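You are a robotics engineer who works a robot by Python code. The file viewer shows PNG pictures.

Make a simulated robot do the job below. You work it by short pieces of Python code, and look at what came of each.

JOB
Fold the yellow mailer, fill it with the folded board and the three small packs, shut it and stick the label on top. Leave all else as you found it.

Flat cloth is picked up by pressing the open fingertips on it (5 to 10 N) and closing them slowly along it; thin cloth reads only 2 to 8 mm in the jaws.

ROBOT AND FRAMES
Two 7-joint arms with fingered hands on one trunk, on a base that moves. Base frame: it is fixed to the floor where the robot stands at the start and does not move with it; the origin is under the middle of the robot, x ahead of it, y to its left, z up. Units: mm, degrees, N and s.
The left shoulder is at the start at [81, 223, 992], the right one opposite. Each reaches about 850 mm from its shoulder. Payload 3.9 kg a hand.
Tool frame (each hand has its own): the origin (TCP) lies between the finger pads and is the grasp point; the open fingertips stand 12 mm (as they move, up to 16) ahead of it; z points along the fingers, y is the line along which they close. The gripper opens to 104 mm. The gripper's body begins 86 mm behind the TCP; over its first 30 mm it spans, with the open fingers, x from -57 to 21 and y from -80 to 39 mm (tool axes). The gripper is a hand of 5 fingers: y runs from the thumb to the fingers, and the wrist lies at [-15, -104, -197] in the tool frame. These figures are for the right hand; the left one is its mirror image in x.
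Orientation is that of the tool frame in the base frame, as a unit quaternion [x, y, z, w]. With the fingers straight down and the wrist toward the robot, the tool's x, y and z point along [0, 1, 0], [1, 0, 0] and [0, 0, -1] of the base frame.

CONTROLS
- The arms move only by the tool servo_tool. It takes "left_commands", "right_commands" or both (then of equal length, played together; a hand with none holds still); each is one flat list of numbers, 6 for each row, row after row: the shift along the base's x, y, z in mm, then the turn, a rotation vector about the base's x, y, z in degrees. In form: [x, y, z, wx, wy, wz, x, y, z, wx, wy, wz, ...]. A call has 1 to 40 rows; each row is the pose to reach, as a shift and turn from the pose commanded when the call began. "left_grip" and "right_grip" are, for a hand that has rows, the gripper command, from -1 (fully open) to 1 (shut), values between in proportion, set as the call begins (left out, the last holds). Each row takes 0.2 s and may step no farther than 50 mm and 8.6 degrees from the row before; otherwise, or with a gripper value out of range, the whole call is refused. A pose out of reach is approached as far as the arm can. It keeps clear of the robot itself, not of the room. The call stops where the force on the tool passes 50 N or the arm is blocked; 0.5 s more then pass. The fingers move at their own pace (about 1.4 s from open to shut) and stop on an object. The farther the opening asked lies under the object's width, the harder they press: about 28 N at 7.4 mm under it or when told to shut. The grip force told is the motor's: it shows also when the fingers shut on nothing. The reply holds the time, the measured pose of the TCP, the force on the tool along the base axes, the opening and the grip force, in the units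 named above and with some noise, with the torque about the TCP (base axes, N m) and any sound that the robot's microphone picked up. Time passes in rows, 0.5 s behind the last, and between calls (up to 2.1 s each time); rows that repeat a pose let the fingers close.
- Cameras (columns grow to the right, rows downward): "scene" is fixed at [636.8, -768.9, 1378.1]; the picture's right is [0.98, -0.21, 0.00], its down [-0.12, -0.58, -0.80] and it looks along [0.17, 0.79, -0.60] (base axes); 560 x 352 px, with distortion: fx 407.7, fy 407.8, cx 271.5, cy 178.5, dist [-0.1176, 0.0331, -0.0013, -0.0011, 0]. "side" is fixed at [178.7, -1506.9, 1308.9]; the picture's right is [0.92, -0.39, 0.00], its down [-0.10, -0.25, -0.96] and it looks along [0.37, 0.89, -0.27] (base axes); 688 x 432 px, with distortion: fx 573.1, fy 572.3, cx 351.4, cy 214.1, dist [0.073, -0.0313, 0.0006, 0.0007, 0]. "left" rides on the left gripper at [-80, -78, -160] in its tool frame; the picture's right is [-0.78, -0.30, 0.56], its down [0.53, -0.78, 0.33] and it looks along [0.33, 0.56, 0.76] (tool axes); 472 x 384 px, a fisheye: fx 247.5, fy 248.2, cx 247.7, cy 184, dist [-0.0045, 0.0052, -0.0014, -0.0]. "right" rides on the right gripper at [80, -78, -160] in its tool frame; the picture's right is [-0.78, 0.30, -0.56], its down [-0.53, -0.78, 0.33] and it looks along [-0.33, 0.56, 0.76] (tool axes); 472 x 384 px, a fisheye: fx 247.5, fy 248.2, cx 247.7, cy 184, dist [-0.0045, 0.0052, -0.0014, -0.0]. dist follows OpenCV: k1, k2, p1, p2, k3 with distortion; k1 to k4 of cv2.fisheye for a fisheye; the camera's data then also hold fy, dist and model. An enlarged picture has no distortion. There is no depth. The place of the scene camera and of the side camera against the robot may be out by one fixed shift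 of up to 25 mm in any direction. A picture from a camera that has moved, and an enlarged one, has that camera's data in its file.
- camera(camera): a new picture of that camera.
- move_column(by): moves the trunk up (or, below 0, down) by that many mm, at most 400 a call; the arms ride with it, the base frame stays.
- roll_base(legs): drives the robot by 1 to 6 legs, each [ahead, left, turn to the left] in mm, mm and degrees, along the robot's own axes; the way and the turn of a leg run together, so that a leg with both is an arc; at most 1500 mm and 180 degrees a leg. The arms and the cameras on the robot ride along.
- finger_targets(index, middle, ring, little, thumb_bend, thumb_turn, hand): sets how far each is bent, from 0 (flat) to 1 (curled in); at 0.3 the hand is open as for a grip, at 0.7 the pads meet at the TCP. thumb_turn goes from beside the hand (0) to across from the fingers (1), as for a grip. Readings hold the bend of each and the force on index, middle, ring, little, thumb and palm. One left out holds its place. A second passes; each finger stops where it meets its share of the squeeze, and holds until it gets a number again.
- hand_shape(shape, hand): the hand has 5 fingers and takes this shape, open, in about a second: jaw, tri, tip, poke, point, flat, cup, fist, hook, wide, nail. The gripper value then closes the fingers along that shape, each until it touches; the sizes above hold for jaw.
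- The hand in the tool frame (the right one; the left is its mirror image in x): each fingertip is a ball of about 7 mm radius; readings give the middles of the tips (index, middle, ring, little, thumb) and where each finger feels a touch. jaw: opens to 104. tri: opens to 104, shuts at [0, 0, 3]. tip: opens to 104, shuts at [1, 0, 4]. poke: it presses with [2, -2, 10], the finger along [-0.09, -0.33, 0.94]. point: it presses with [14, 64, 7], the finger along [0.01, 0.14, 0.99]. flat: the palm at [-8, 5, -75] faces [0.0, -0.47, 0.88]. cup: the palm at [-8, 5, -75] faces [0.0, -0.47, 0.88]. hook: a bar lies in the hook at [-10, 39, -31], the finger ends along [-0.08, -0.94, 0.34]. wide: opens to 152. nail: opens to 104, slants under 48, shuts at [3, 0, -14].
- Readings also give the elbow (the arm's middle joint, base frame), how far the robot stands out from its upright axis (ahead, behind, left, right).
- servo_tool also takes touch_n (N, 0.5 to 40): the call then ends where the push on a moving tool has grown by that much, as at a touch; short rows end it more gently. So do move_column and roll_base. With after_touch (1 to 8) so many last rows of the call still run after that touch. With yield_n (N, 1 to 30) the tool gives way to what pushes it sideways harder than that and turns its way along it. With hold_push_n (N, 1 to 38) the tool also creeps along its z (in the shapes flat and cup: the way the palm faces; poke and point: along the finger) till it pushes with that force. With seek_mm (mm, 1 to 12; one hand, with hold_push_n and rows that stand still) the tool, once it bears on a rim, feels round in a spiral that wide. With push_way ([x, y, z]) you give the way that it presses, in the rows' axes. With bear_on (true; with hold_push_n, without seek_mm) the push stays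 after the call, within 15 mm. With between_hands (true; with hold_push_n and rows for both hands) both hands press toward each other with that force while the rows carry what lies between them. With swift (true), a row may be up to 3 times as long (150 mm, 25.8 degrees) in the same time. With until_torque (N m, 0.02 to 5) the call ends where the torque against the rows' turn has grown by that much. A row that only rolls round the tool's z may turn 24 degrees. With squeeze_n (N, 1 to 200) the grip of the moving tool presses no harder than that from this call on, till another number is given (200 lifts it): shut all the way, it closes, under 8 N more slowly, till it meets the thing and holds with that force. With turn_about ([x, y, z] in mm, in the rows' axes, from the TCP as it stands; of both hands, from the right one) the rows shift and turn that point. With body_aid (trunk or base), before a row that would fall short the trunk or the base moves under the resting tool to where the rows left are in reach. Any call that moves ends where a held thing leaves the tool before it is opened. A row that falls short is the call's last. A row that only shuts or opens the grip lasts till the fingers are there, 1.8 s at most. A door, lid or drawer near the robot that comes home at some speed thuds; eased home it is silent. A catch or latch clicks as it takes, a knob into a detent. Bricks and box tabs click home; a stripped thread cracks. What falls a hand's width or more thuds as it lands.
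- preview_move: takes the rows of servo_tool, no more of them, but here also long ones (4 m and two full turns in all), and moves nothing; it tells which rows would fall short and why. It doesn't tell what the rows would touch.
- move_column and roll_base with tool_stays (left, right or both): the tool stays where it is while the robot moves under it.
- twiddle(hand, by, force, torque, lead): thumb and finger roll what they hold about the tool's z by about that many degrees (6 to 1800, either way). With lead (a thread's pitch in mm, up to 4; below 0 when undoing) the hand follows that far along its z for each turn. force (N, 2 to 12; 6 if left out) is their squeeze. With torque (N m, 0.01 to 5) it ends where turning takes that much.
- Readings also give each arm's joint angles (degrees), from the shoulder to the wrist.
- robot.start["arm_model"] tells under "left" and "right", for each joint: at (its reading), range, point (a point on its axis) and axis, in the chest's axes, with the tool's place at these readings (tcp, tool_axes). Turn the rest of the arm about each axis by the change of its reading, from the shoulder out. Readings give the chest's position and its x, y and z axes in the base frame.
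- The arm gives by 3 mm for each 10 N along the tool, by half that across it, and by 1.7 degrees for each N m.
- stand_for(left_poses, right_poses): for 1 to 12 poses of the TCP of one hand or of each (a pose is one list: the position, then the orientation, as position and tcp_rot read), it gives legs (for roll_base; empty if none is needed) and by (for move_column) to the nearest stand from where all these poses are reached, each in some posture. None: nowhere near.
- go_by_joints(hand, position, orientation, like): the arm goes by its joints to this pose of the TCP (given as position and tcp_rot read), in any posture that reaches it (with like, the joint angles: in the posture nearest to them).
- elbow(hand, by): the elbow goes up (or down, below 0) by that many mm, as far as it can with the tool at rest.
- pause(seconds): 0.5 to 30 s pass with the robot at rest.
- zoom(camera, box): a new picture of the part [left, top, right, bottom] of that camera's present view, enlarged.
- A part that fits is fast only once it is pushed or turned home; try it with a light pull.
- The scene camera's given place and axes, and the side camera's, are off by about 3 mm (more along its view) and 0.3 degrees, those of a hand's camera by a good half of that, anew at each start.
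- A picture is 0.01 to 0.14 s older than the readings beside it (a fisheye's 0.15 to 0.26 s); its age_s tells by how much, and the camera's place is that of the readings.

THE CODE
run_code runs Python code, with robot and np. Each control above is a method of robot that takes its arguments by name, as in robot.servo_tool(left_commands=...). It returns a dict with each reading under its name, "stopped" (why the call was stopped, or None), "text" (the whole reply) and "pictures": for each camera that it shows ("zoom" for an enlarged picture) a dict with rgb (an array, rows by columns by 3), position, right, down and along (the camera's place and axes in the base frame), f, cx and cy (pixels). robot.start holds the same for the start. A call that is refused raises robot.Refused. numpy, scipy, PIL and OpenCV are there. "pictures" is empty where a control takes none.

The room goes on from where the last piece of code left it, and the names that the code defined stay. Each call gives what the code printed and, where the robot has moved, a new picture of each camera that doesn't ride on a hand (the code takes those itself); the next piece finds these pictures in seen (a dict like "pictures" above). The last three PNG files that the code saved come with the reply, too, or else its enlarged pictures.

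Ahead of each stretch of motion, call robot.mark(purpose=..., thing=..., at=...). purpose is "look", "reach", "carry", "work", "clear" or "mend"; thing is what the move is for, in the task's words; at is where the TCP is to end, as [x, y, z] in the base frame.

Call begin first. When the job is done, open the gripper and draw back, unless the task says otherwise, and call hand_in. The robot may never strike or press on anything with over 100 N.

Request:
begin()

```text
The code runs in /workdir/runs/start0.
time: 0.0
left_position: [609.7, 100.0, 983.8]
left_tcp_rot: [0.707, 0.707, 0.0, -0.002]
left_ft_force: [0.1, -0.1, -0.6]
left_ft_torque: [-0.02, 0.03, 0.01]
left_width: 103.6
left_grip_force: 0.0
left_shape: jaw
left_bend: [0.3, 0.3, 0.3, 0.3, 0.3, 0.97]
left_finger forces: [0.0, 0.0, 0.1, 0.1, 0.0, 0.0]
left_fingertips: [[-5.9, 58.0, 2.3], [10.9, 59.3, 4.2], [28.0, 59.8, -0.2], [42.9, 57.4, -18.3], [-0.4, -59.8, 2.1]]
left_joint angles: [95.9, 14.7, -39.1, 89.6, 40.1, -115.2, 42.2]
left_elbow: [400.9, 297.6, 960.3]
right_position: [396.6, -310.7, 988.4]
right_tcp_rot: [0.707, 0.707, 0.0, -0.001]
right_ft_force: [-0.3, -0.8, -0.2]
right_ft_torque: [-0.01, -0.01, -0.03]
right_width: 103.4
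right_grip_force: 0.1
right_shape: jaw
right_bend: [0.3, 0.3, 0.3, 0.3, 0.3, 0.97]
right_finger forces: [0.1, 0.0, 0.0, 0.0, 0.0, 0.0]
right_fingertips: [[5.3, 58.7, 3.0], [-10.9, 57.9, 4.4], [-27.9, 58.5, 1.1], [-42.6, 56.7, -18.9], [0.4, -58.6, 2.1]]
right_joint angles: [32.6, 120.9, 11.0, 130.0, 107.3, -64.0, 44.1]
right_elbow: [46.0, -500.7, 1162.1]
trunk travel left (down, up): [-125.0, 266.0]
robot x, y, heading: [-1.1, 0.0, 0.3]
stands out: [686.0, 439.0, 368.0, 584.0]
chest position: [43.9, -1.6, 1000.7]
chest axes: [[0.9681, 0.0003, -0.2506], [0.0, 1.0, 0.0012], [0.2506, -0.0012, 0.9681]]
at 0 s; pictures: scene, side
```

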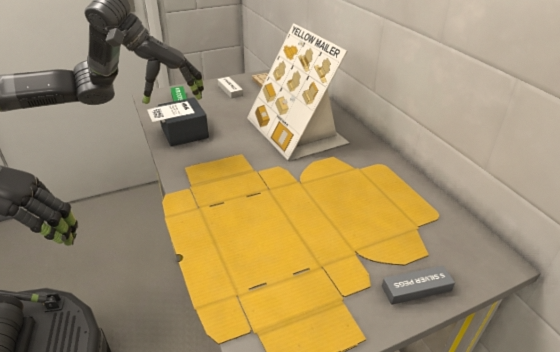

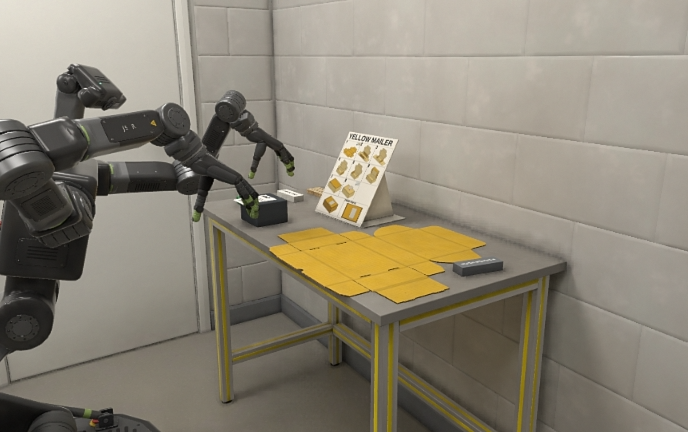

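```python
from PIL import Image
import json
print(robot.start.keys())
print(robot.start['arm_model'])
def save(p,name,scale=1):
    im=Image.fromarray(p['rgb'])
    if scale!=1: im=im.resize((int(im.width*scale),int(im.height*scale)),Image.LANCZOS)
    im.save(name)
z=robot.zoom(camera='scene',box=[235,15,365,165])
print(z['text'])
p=z['pictures']['zoom']; print({k:v for k,v in p.items() if k!='rgb'},p['rgb'].shape)
save(p,'a.png')
z=robot.zoom(camera='scene',box=[130,55,290,165]); save(z['pictures']['zoom'],'b.png')
z=robot.zoom(camera='side',box=[300,125,410,235]); save(z['pictures']['zoom'],'c.png')
```

```text
dict_keys(['stopped', 'text', 'time', 'left_position', 'left_tcp_rot', 'left_ft_force', 'left_ft_torque', 'left_width', 'left_grip_force', 'left_shape', 'left_bend', 'left_finger forces', 'left_fingertips', 'left_joint angles', 'left_elbow', 'right_position', 'right_tcp_rot', 'right_ft_force', 'right_ft_torque', 'right_width', 'right_grip_force', 'right_shape', 'right_bend', 'right_finger forces', 'right_fingertips', 'right_joint angles', 'right_elbow', 'trunk travel left (down, up)', 'robot x, y, heading', 'stands out', 'chest position', 'chest axes', 'pictures', 'arm_model'])
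{'left': {'at': [95.93, 14.72, -39.06, 89.63, 40.06, -115.21, 42.24], 'range': [[-66.0, 170.0], [-23.0, 147.0], [-147.0, 147.0], [2.0, 144.0], [-164.0, 164.0], [-115.0, 115.0], [-172.0, 172.0]], 'point': [[38.0, 154.8, 0.1], [38.0, 224.3, 0.0], [132.6, 249.2, 10.0], [354.7, 295.3, 49.0], [382.0, 241.7, 127.4], [399.2, 116.9, 290.0], [442.3, 116.9, 255.7]], 'axis': [[-0.0003, -1.0, 0.0012], [-0.1052, 0.0012, 0.9944], [-0.9619, -0.2539, -0.1015], [0.2623, -0.7517, -0.605], [-0.0836, 0.6069, -0.7903], [-0.418, -0.7413, -0.5251], [-0.7829, 0.0007, 0.6222]], 'slides': [False, False, False, False, False, False, False], 'tcp': [549.8, 101.7, 125.2], 'tool_axes': [[-0.0004, 1.0, -0.0016], [0.968, 0.0007, 0.2508], [0.2508, -0.0014, -0.968]]}, 'right': {'at': [32.58, 120.94, 10.95, 129.99, 107.31, -64.03, 44.14], 'range': [[-66.0, 170.0], [-23.0, 147.0], [-147.0, 147.0], [2.0, 144.0], [-164.0, 164.0], [-115.0, 115.0], [-172.0, 172.0]], 'point': [[37.9, -152.3, 0.5], [37.9, -221.8, 0.5], [10.6, -306.1, 43.2], [-38.4, -500.7, 156.0], [38.9, -451.9, 193.7], [191.9, -323.2, 241.5], [235.0, -323.3, 207.3]], 'axis': [[-0.0003, -1.0, 0.0012], [-0.8416, -0.0004, -0.54], [-0.2779, -0.8571, 0.4338], [-0.6145, 0.5057, 0.6055], [0.7443, 0.6261, 0.2325], [0.4325, -0.7171, 0.5465], [0.7835, -0.0011, -0.6214]], 'slides': [False, False, False, False, False, False, False], 'tcp': [342.7, -308.5, 76.9], 'tool_axes': [[0.0004, 1.0, -0.0012], [0.9678, -0.0001, 0.2517], [0.2517, -0.0013, -0.9678]]}}
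2.27 times; it has an f, cx and cy of its own
{'position': array([ 636.8, -768.9, 1378.1]), 'right': array([ 0.9786, -0.2059,  0.    ]), 'down': array([-0.1229, -0.5843, -0.8022]), 'along': array([ 0.1651,  0.785 , -0.5971]), 'f': 926.9, 'cx': 212.9, 'cy': 380.5, 'age_s': 0.096} (350, 560, 3)
at 0 s; pictures: a.png, b.png, c.png
```

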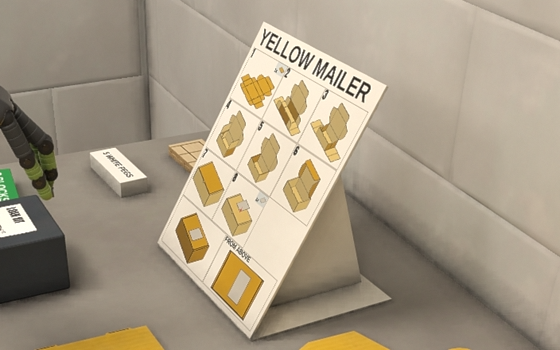

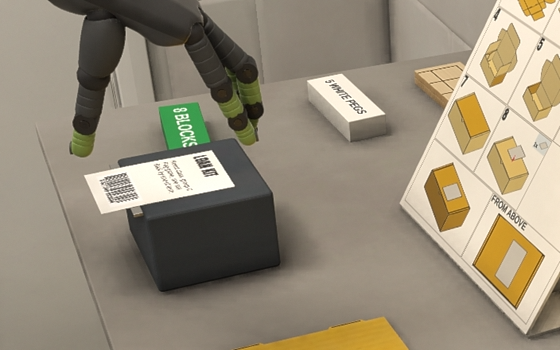

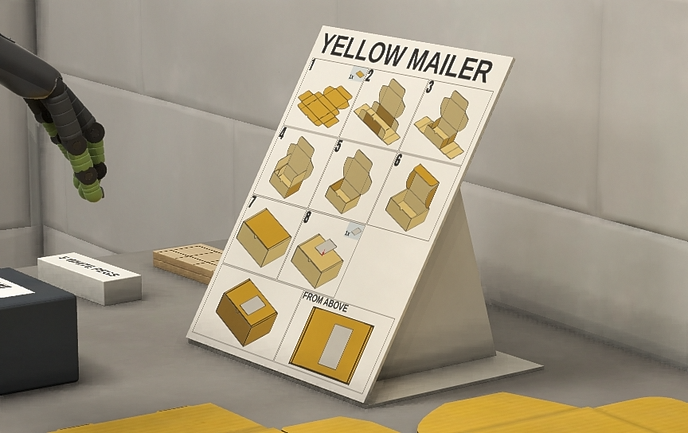

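```python
z=robot.zoom(camera='side',box=[335,138,395,175]); save(z['pictures']['zoom'],'a.png',1.5); print(z['text'])
z=robot.zoom(camera='side',box=[322,158,386,198]); save(z['pictures']['zoom'],'b.png',1.5)
l=robot.camera(camera='left'); r=robot.camera(camera='right')
print(l['text'])
Image.fromarray(np.hstack([l['pictures']['left']['rgb'],r['pictures']['right']['rgb']])).resize((1888,768),Image.LANCZOS).save('c.png')
```

```text
11.47 times; it has an f, cx and cy of its own
taken
at 0 s; pictures: a.png, b.png, c.png
```

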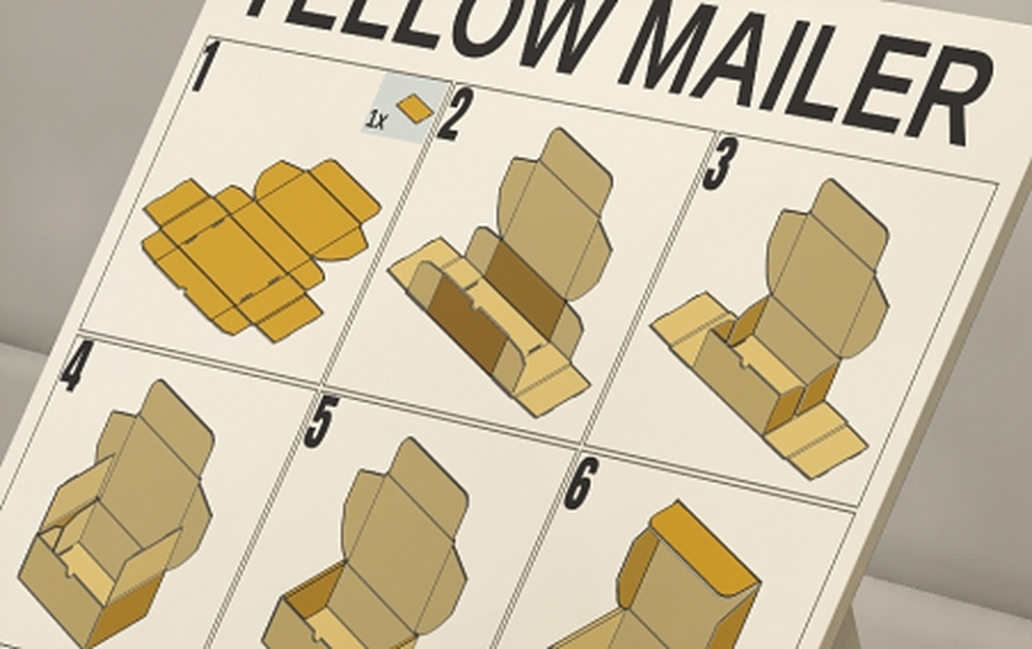

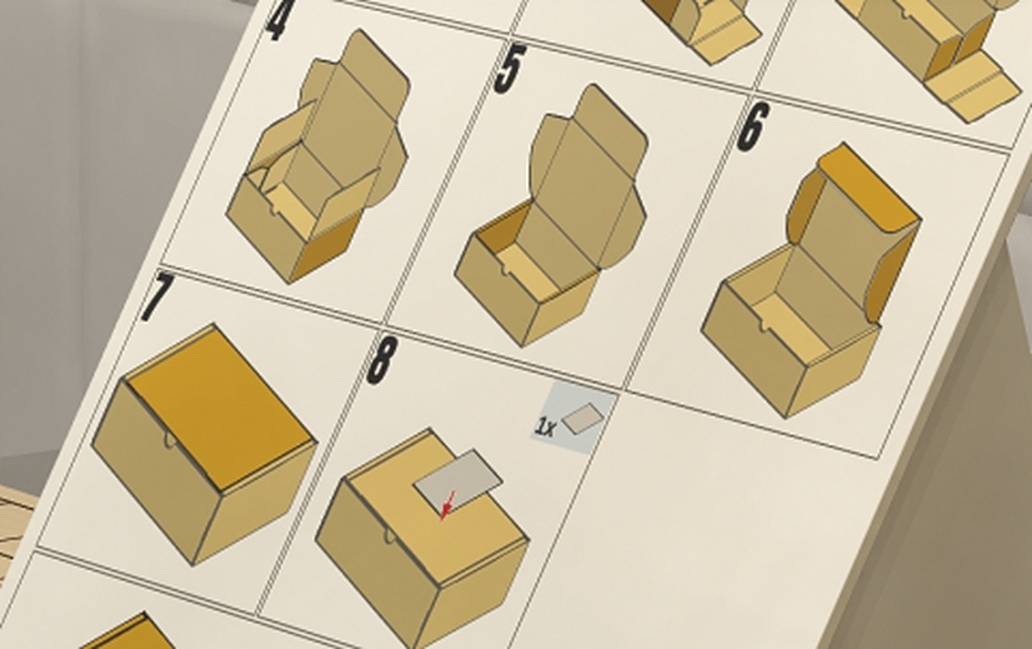

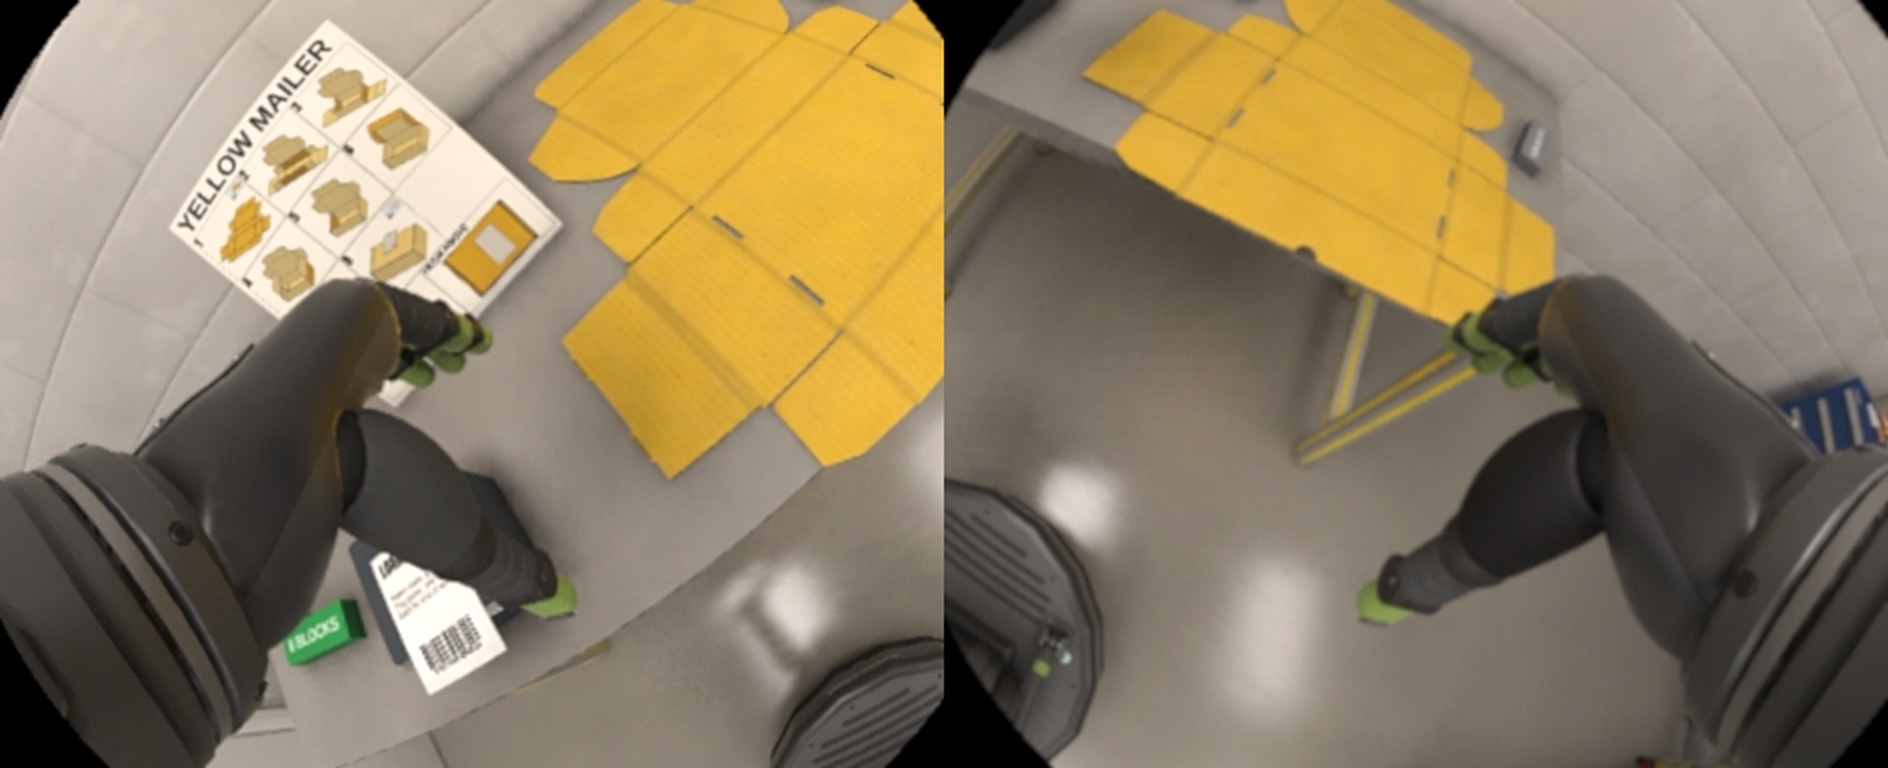

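```python
import cv2
def Z(cam,box,name=None,scale=1):
    p=robot.zoom(camera=cam,box=box)['pictures']['zoom']
    if name: save(p,name,scale)
    return p
def ray(p,u,v):
    if p.get('model') is None and 'dist' not in p:
        x=(u-p['cx'])/p['f']; y=(v-p['cy'])/p.get('fy',p['f'])
    else:
        K=np.array([[p['f'],0,p['cx']],[0,p.get('fy',p['f']),p['cy']],[0,0,1.]])
        pts=np.array([[[u,v]]],float)
        if 'fish' in str(p.get('model')): x,y=cv2.fisheye.undistortPoints(pts,K,np.array(p['dist'],float))[0,0]
        else: x,y=cv2.undistortPoints(pts,K,np.array(p['dist'],float))[0,0]
    d=np.array(p['right'])*x+np.array(p['down'])*y+np.array(p['along'])
    return np.array(p['position'],float),d/np.linalg.norm(d)
def onz(p,u,v,z):
    o,d=ray(p,u,v); return o+d*(z-o[2])/d[2]
def tri(*obs):
    A=np.zeros((3,3));b=np.zeros(3);R=[]
    for p,u,v in obs:
        o,d=ray(p,u,v); M=np.eye(3)-np.outer(d,d); A+=M;b+=M@o;R.append((o,M))
    x=np.linalg.solve(A,b)
    return x,[round(float(np.linalg.norm(M@(x-o))),1) for o,M in R]
def proj(p,X):
    X=np.atleast_2d(np.array(X,float))-np.array(p['position'])
    c=np.stack([X@np.array(p['right']),X@np.array(p['down']),X@np.array(p['along'])],1)
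    K=np.array([[p['f'],0,p['cx']],[0,p.get('fy',p['f']),p['cy']],[0,0,1.]])
    if 'dist' not in p:
        return np.stack([K[0,0]*c[:,0]/c[:,2]+K[0,2],K[1,1]*c[:,1]/c[:,2]+K[1,2]],1)
    if 'fish' in str(p.get('model')):
        r=np.hypot(c[:,0],c[:,1]); th=np.arctan2(r,c[:,2]); k=p['dist']
        thd=th*(1+k[0]*th**2+k[1]*th**4+k[2]*th**6+k[3]*th**8); s=thd/np.maximum(r,1e-9)
        return np.stack([K[0,0]*c[:,0]*s+K[0,2],K[1,1]*c[:,1]*s+K[1,2]],1)
    return cv2.projectPoints(c.reshape(-1,1,3),np.zeros(3),np.zeros(3),K,np.array(p['dist'],float))[0].reshape(-1,2)
np.set_printoptions(precision=1,suppress=True,linewidth=160)
L0=l['pictures']['left']; R0=r['pictures']['right']
print({k:v for k,v in L0.items() if k!='rgb'})
S0=robot.start['pictures']['scene']; D0=robot.start['pictures']['side']
print({k:v for k,v in S0.items() if k!='rgb'})
zs1=Z('scene',[150,140,330,260],'a.png',2)
zs2=Z('scene',[170,232,390,352],'b.png',2)
zd1=Z('side',[260,205,510,315],'c.png',2)
```

```text
{'position': array([ 531.7,   18.4, 1142.3]), 'right': array([-0.3, -0.8, -0.6]), 'down': array([-0.8,  0.5, -0.3]), 'along': array([ 0.6,  0.3, -0.8]), 'f': 247.5, 'cx': 247.7, 'cy': 184.0, 'fy': 248.2, 'dist': array([-0.,  0., -0., -0.]), 'model': 'fisheye', 'age_s': 0.194}
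{'position': array([ 636.8, -768.9, 1378.1]), 'right': array([ 1. , -0.2,  0. ]), 'down': array([-0.1, -0.6, -0.8]), 'along': array([ 0.2,  0.8, -0.6]), 'f': 407.7, 'cx': 271.5, 'cy': 178.5, 'fy': 407.8, 'dist': array([-0.1,  0. , -0. , -0. ,  0. ]), 'model': 'radial', 'age_s': 0.096}
at 0 s; pictures: a.png, b.png, c.png
```

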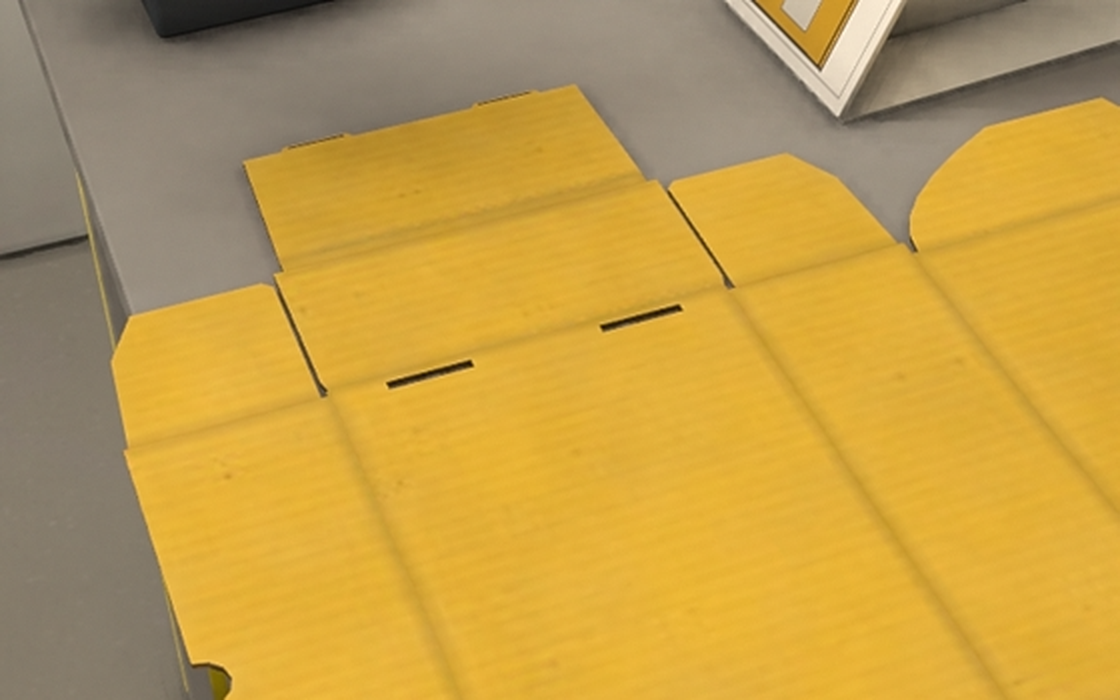

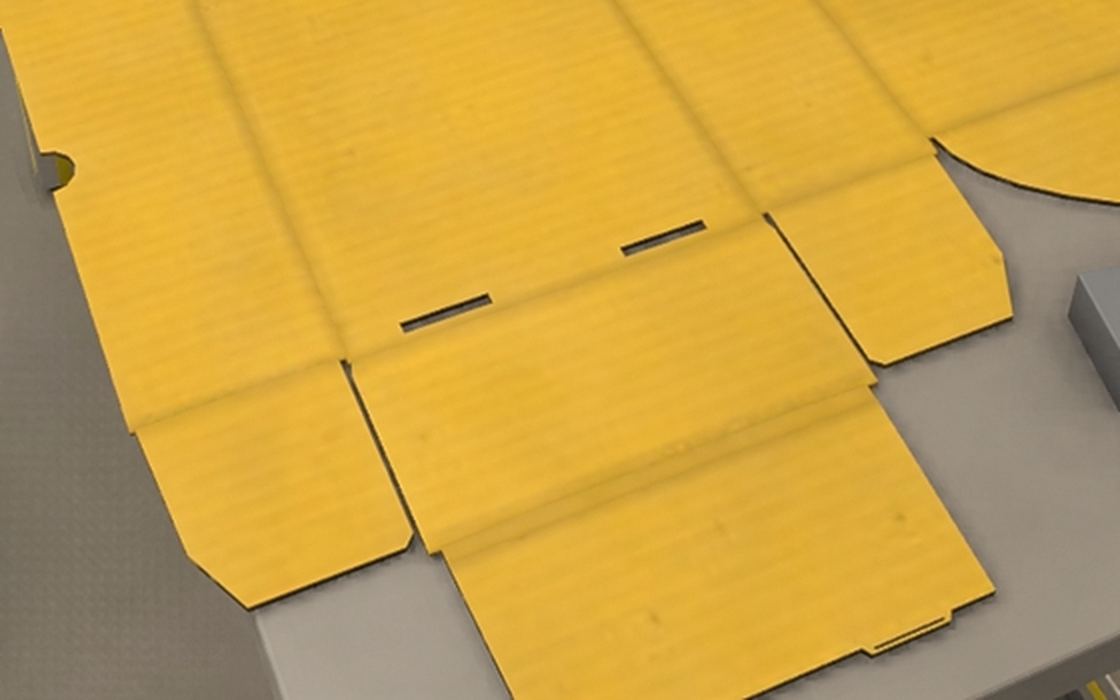

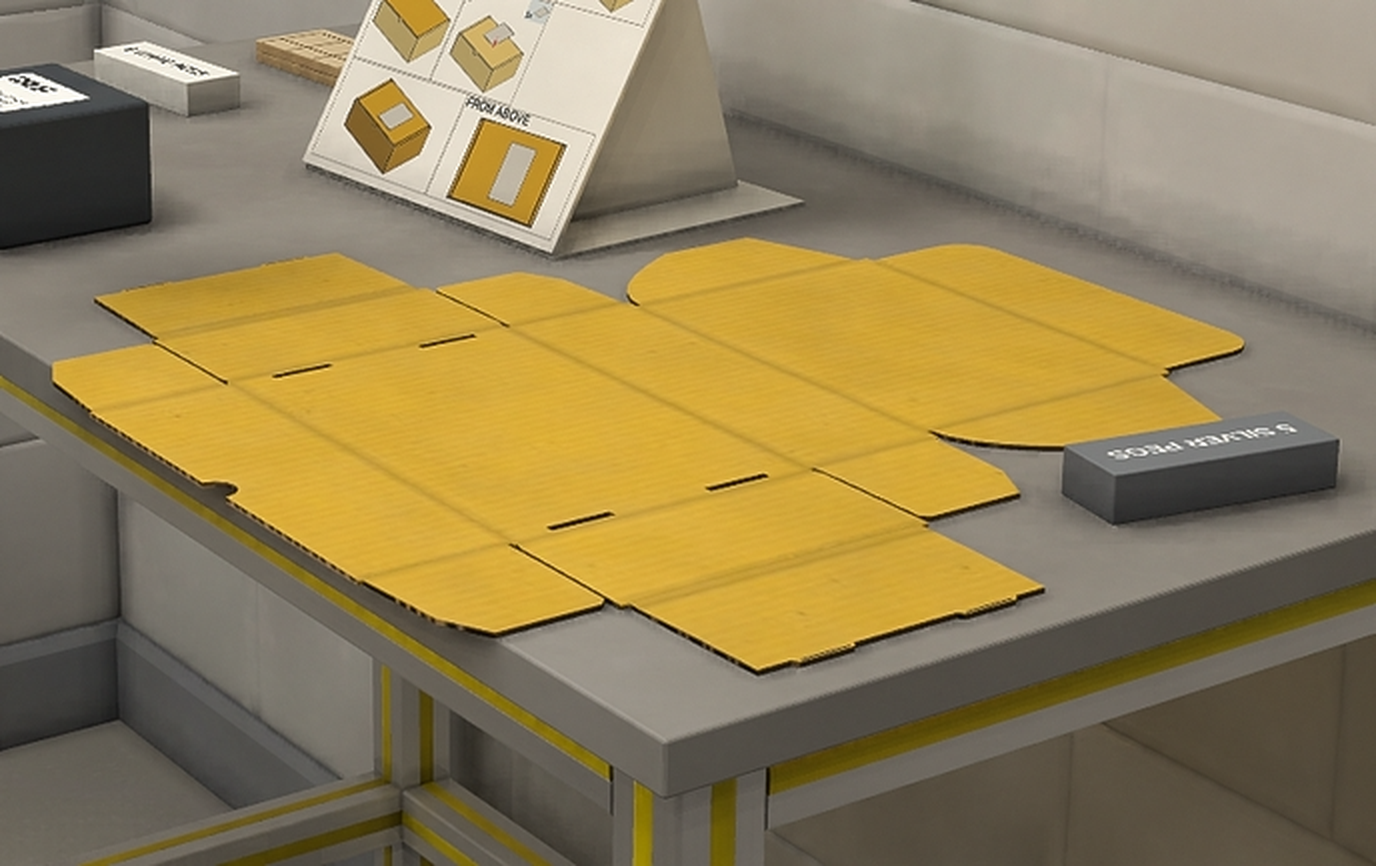

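```python
def h(p,u,v,s=2): return (p,(u+.5)/s-.5,(v+.5)/s-.5)
pts={'Lin near':[h(zs1,243,161),h(zd1,95,298),h(L0,670,478),h(R0,1083-944,75)],
'Lin far':[h(zs1,577,86),h(zd1,336,253),h(L0,563,342),h(R0,1162-944,10)],
'slot Ln':[h(zs1,430,374),h(zd1,302,371),h(L0,807,290),h(R0,1236-944,118)],
'slot Lf':[h(zs1,641,318),h(zd1,447,341),h(L0,728,227),h(R0,1269-944,77)],
'slot Rf':[h(zs2,663,238),h(zd1,737,482),h(L0,880,71),h(R0,1452-944,178)],
'slot Rn':[h(zs2,446,313),h(zd1,581,520)],
'Rin far':[h(zs2,995,592),h(zd1,1044,590)]}
for k,o in pts.items():
    print(k,'fixed',tri(*o[:2]), 'hands',tri(*o[2:]) if len(o)>2 else '', 'all',tri(*o))
zl=Z('left',[250,0,472,250],'a.png',2)
zr=Z('right',[60,0,330,180],'b.png',2)
print(zl['rgb'].shape)
```

```text
Lin near fixed (array([599.7,  71.6, 800.4]), [5.6, 5.6]) hands (array([616.5,  74.5, 801.6]), [0.5, 0.5]) all (array([606.6,  71.2, 804. ]), [10.8, 7.8, 9.6, 5.7])
Lin far fixed (array([747.9, 103.1, 798.8]), [5.4, 5.4]) hands (array([761.5, 101.3, 804.1]), [0.4, 0.4]) all (array([751.2,  97.5, 805.9]), [8.2, 8.5, 7.6, 5.3])
slot Ln fixed (array([663.7, -80.2, 797.7]), [5.2, 5.2]) hands (array([678.5, -83.2, 803.1]), [0.2, 0.2]) all (array([669.1, -84.2, 804. ]), [9.6, 8.2, 8.7, 5.8])
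slot Lf fixed (array([748.4, -62.4, 796.9]), [5.5, 5.5]) hands (array([763.2, -67.2, 802.7]), [0.4, 0.4]) all (array([752.1, -68.2, 804.7]), [9.1, 8.5, 8.7, 5.2])
slot Rf fixed (array([ 796.9, -296.9,  793.5]), [5.1, 5.1]) hands (array([ 811.1, -308. ,  801.9]), [0.8, 0.8]) all (array([ 798.8, -304.4,  804. ]), [9.0, 8.8, 8.2, 6.5])
slot Rn fixed (array([ 711.3, -315.4,  795.2]), [4.7, 4.7]) hands  all (array([ 711.3, -315.4,  795.2]), [4.7, 4.7])
Rin far fixed (array([ 862.9, -452.8,  789.1]), [4.3, 4.3]) hands  all (array([ 862.9, -452.8,  789.1]), [4.3, 4.3])
(472, 472, 3)
at 0 s; pictures: a.png, b.png
```

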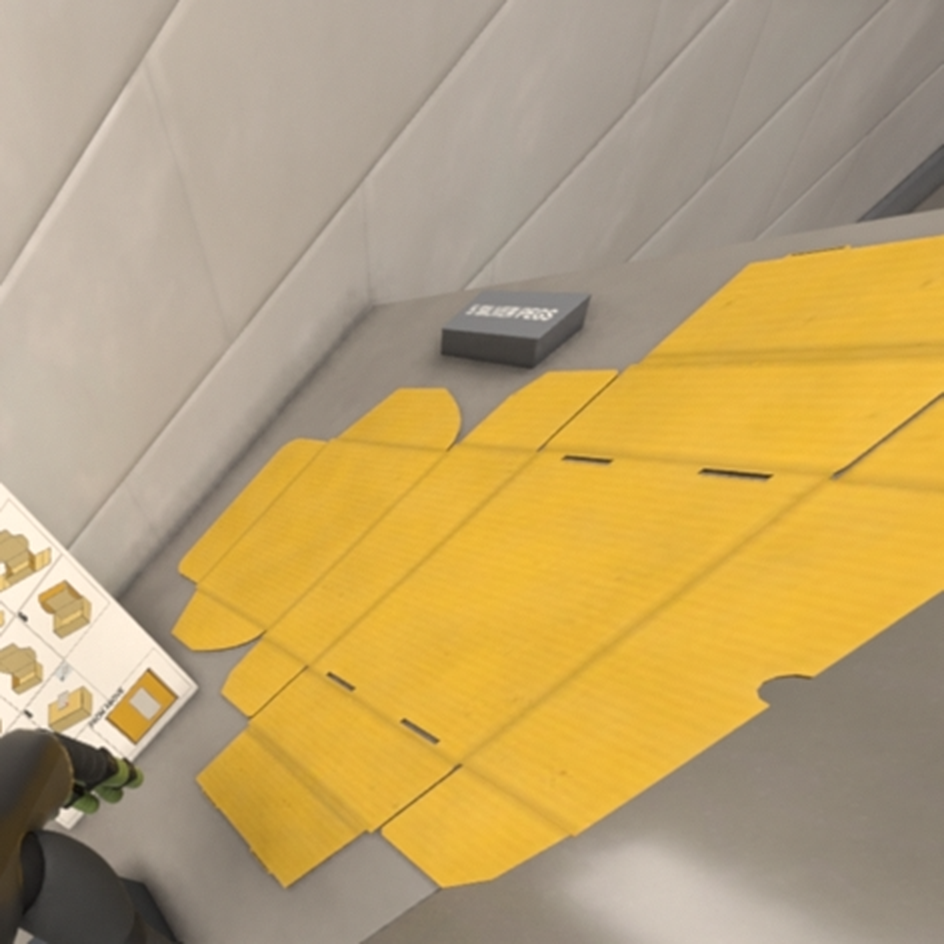

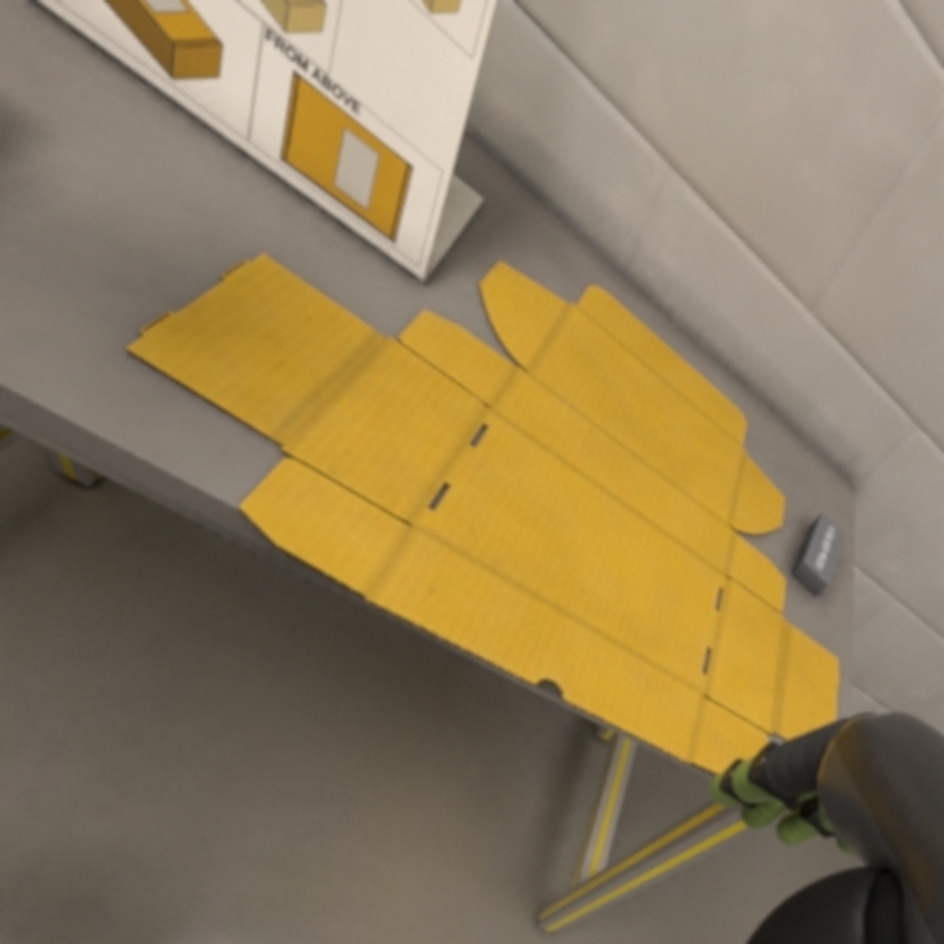

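```python
from scipy.optimize import least_squares
from scipy.spatial.transform import Rotation as Rot
obs={'Lin near':[('scene',h(zs1,243,161)),('side',h(zd1,95,298)),('left',h(zl,287,886)),('right',h(zr,127,349))],
'Lin far':[('scene',h(zs1,577,86)),('side',h(zd1,336,253)),('left',h(zl,197,778)),('right',h(zr,264,253))],
'slot Ln':[('scene',h(zs1,430,374)),('side',h(zd1,302,371)),('left',h(zl,420,731)),('right',h(zr,439,496))],
'slot Lf':[('scene',h(zs1,641,318)),('side',h(zd1,447,341)),('left',h(zl,341,681)),('right',h(zr,479,435))],
'slot Rf':[('scene',h(zs2,663,238)),('side',h(zd1,737,482)),('left',h(zl,587,459)),('right',h(zr,720,599))],
'slot Rn':[('scene',h(zs2,446,313)),('side',h(zd1,581,520)),('left',h(zl,735,474)),('right',h(zr,707,660))],
'Rin far':[('scene',h(zs2,995,592)),('side',h(zd1,1044,590)),('left',h(zl,749,265)),('right',h(zr,838,659))],
'Lwing':[('scene',h(zs1,1103,98)),('side',h(zd1,748,238)),('left',h(zl,173,633)),('right',h(zr,501,261))],
}
cams=['scene','side','left','right']
def corr(p,c):
    q=dict(p); R=Rot.from_rotvec(np.radians(c[3:6])).as_matrix()
    q['position']=np.array(p['position'])+c[:3]
    for k in('right','down','along'): q[k]=R@np.array(p[k])
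    return q
names=list(obs)
def res(x):
    C={c:x[6*i:6*i+6] for i,c in enumerate(cams)}; z=x[24]; r=[]
    for j,n in enumerate(names):
        X=[x[25+2*j],x[26+2*j],z]
        for c,(p,u,v) in obs[n]:
            r+=list((proj(corr(p,C[c]),X)[0]-[u,v])/0.6)
    for c in cams:
        s=(15,.3) if c in('scene','side') else (1.7,.17)
        r+=list(C[c][:3]/s[0])+list(C[c][3:]/s[1])
    return np.array(r)
x0=np.r_[np.zeros(24),803,np.concatenate([onz(*obs[n][2][1],803)[:2] for n in names])]
sol=least_squares(res,x0); x=sol.x
CC={c:x[6*i:6*i+6] for i,c in enumerate(cams)}
for c in cams: print(c,np.round(CC[c],2).tolist())
print(x[24],sol.cost); print(dict(zip(names,np.round(x[25:].reshape(-1,2),1).tolist())))
def ortho(p,z,x0,x1,y0,y1,s=1.0,fr=None):
    # picture: up = +x, left = +y
    xs=np.arange(x1,x0,-1/s); ys=np.arange(y1,y0,-1/s)
    Y,X=np.meshgrid(ys,xs); P=np.stack([X.ravel(),Y.ravel(),np.full(X.size,z)],1)
    if fr is not None: P=fr(P)
    uv=proj(p,P).astype(np.float32).reshape(X.shape+(2,))
    return cv2.remap(p['rgb'],uv[...,0],uv[...,1],cv2.INTER_CUBIC)
Image.fromarray(ortho(corr(S0,CC['scene']),803,500,1300,-600,700,1.2)).save('a.png')
Image.fromarray(ortho(corr(L0,CC['left']),803,500,1300,-600,700,1.2)).save('b.png')
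```

```text
scene [15.82, -9.45, 5.76, -0.06, 0.18, -0.28]
side [9.4, -5.32, 9.55, -0.1, -0.13, 0.09]
left [-1.52, 0.32, 1.45, -0.05, -0.04, -0.03]
right [1.2, -0.13, -1.65, 0.01, 0.08, -0.02]
802.3285870847651 11.000579580666962
{'Lin near': [613.9, 72.9], 'Lin far': [762.7, 101.4], 'slot Ln': [677.3, -84.4], 'slot Lf': [762.1, -68.3], 'slot Rf': [808.3, -307.8], 'slot Rn': [723.6, -324.0], 'Rin far': [871.7, -466.2], 'Lwing': [990.6, 39.9]}
at 0 s; pictures: a.png, b.png
```

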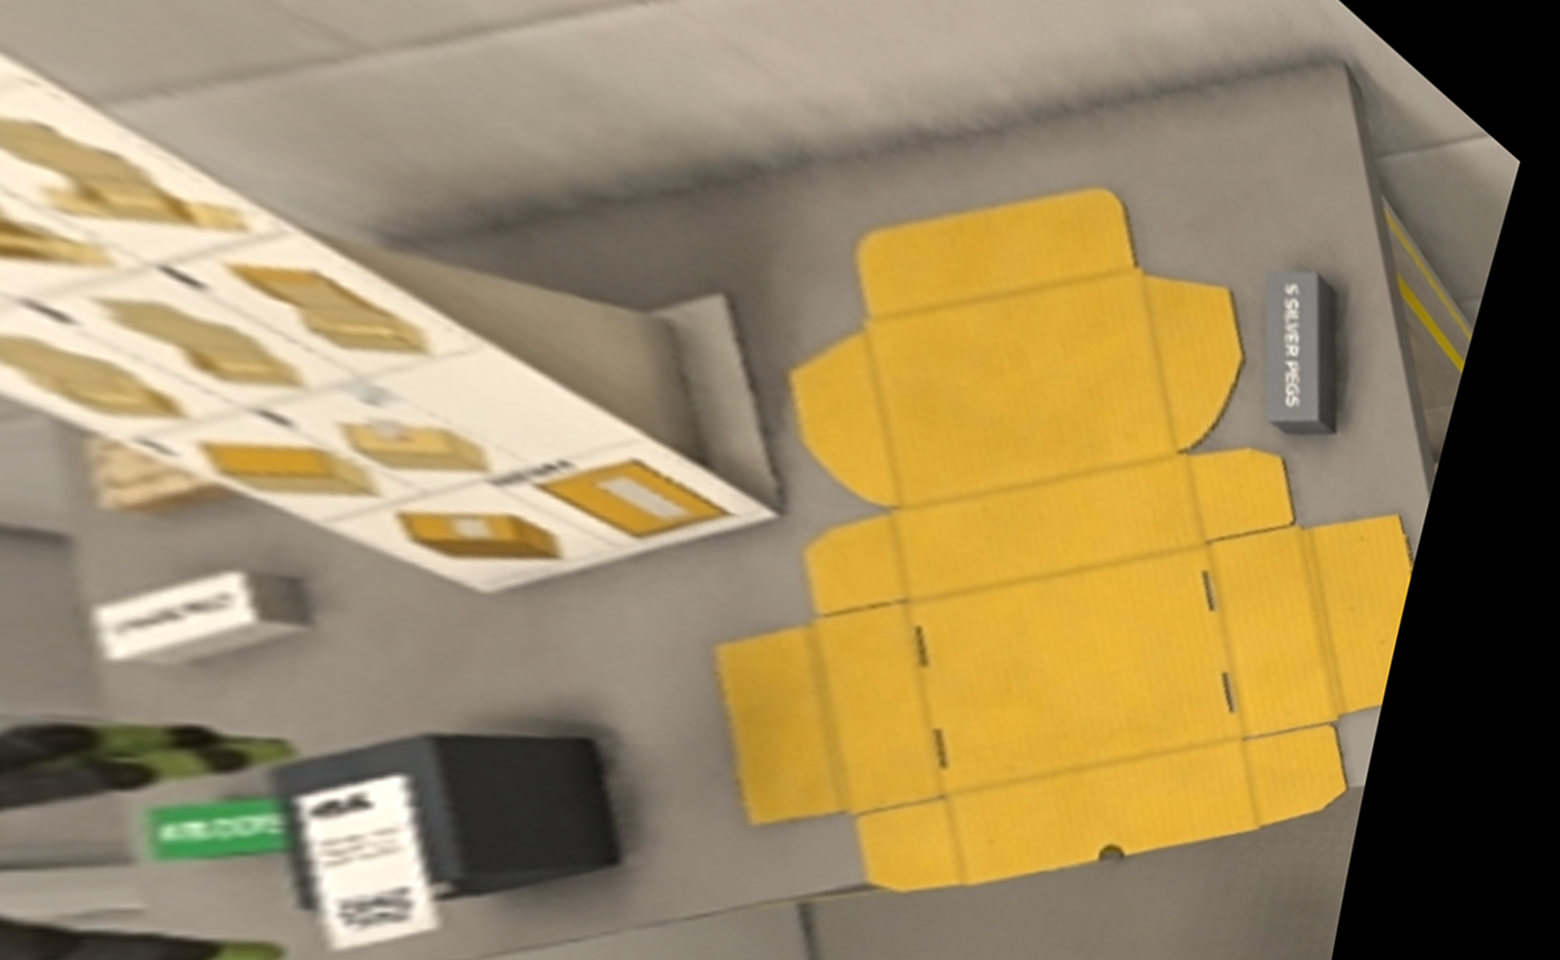

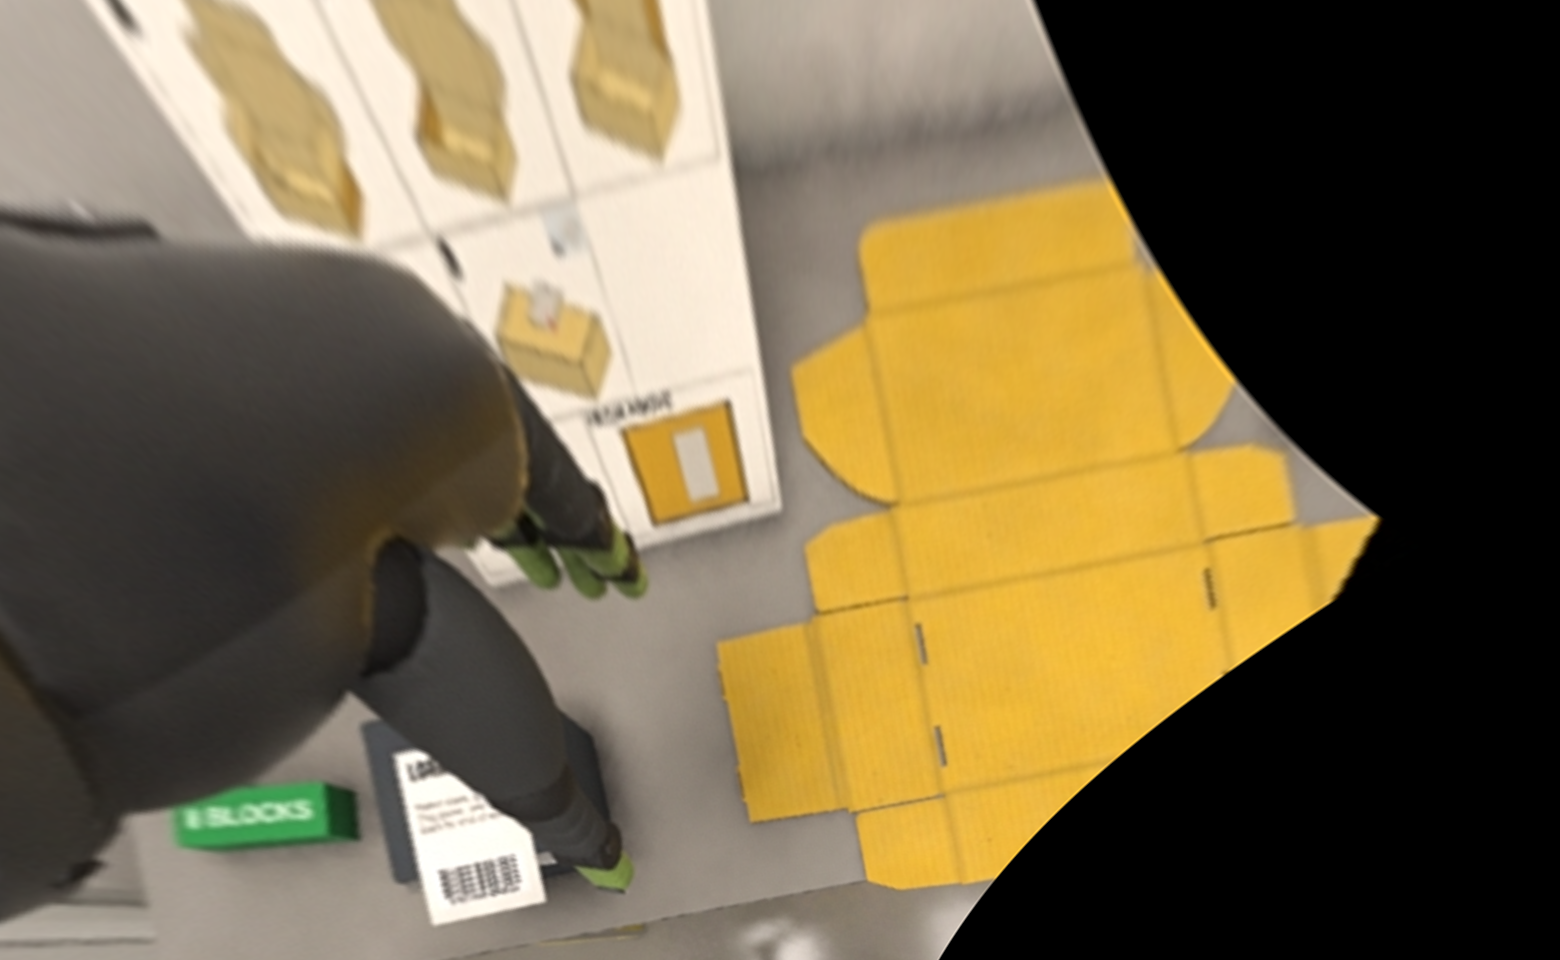

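```python
from PIL import ImageDraw
TH=np.radians(10.85); O=np.array([742.8,-196.1,0.])
RB=Rot.from_rotvec([0,0,TH]).as_matrix()
def W(P): return np.array(P,float)@RB.T+O
def Bf(P): return (np.array(P,float)-O)@RB
def ZC(cam,box,name=None,scale=1):
    p=Z(cam,box,name,scale)
    return corr(p,CC[cam]) if cam in('scene','side') else p
def grid(img,x0,x1,y0,y1,s,step=50):
    im=Image.fromarray(img); d=ImageDraw.Draw(im)
    for x in range(int(np.ceil(x0/step))*step,int(x1)+1,step):
        r=(x1-x)*s; d.line([(0,r),(im.width,r)],fill=(0,120,255),width=1); d.text((2,r+1),str(x),fill=(255,0,0))
    for y in range(int(np.ceil(y0/step))*step,int(y1)+1,step):
        c=(y1-y)*s; d.line([(c,0),(c,im.height)],fill=(0,120,255),width=1); d.text((c+2,2),str(y),fill=(255,0,0))
    return im
zz=ZC('scene',[150,145,445,352])
grid(ortho(zz,802.3,-200,450,-350,350,2,W),-200,450,-350,350,2).save('a.png')
zz2=ZC('scene',[130,55,290,165])
grid(ortho(zz2,800,-200,450,250,900,1.6,W),-200,450,250,900,1.6).save('b.png')
```

```text
at 0 s; pictures: a.png, b.png
```

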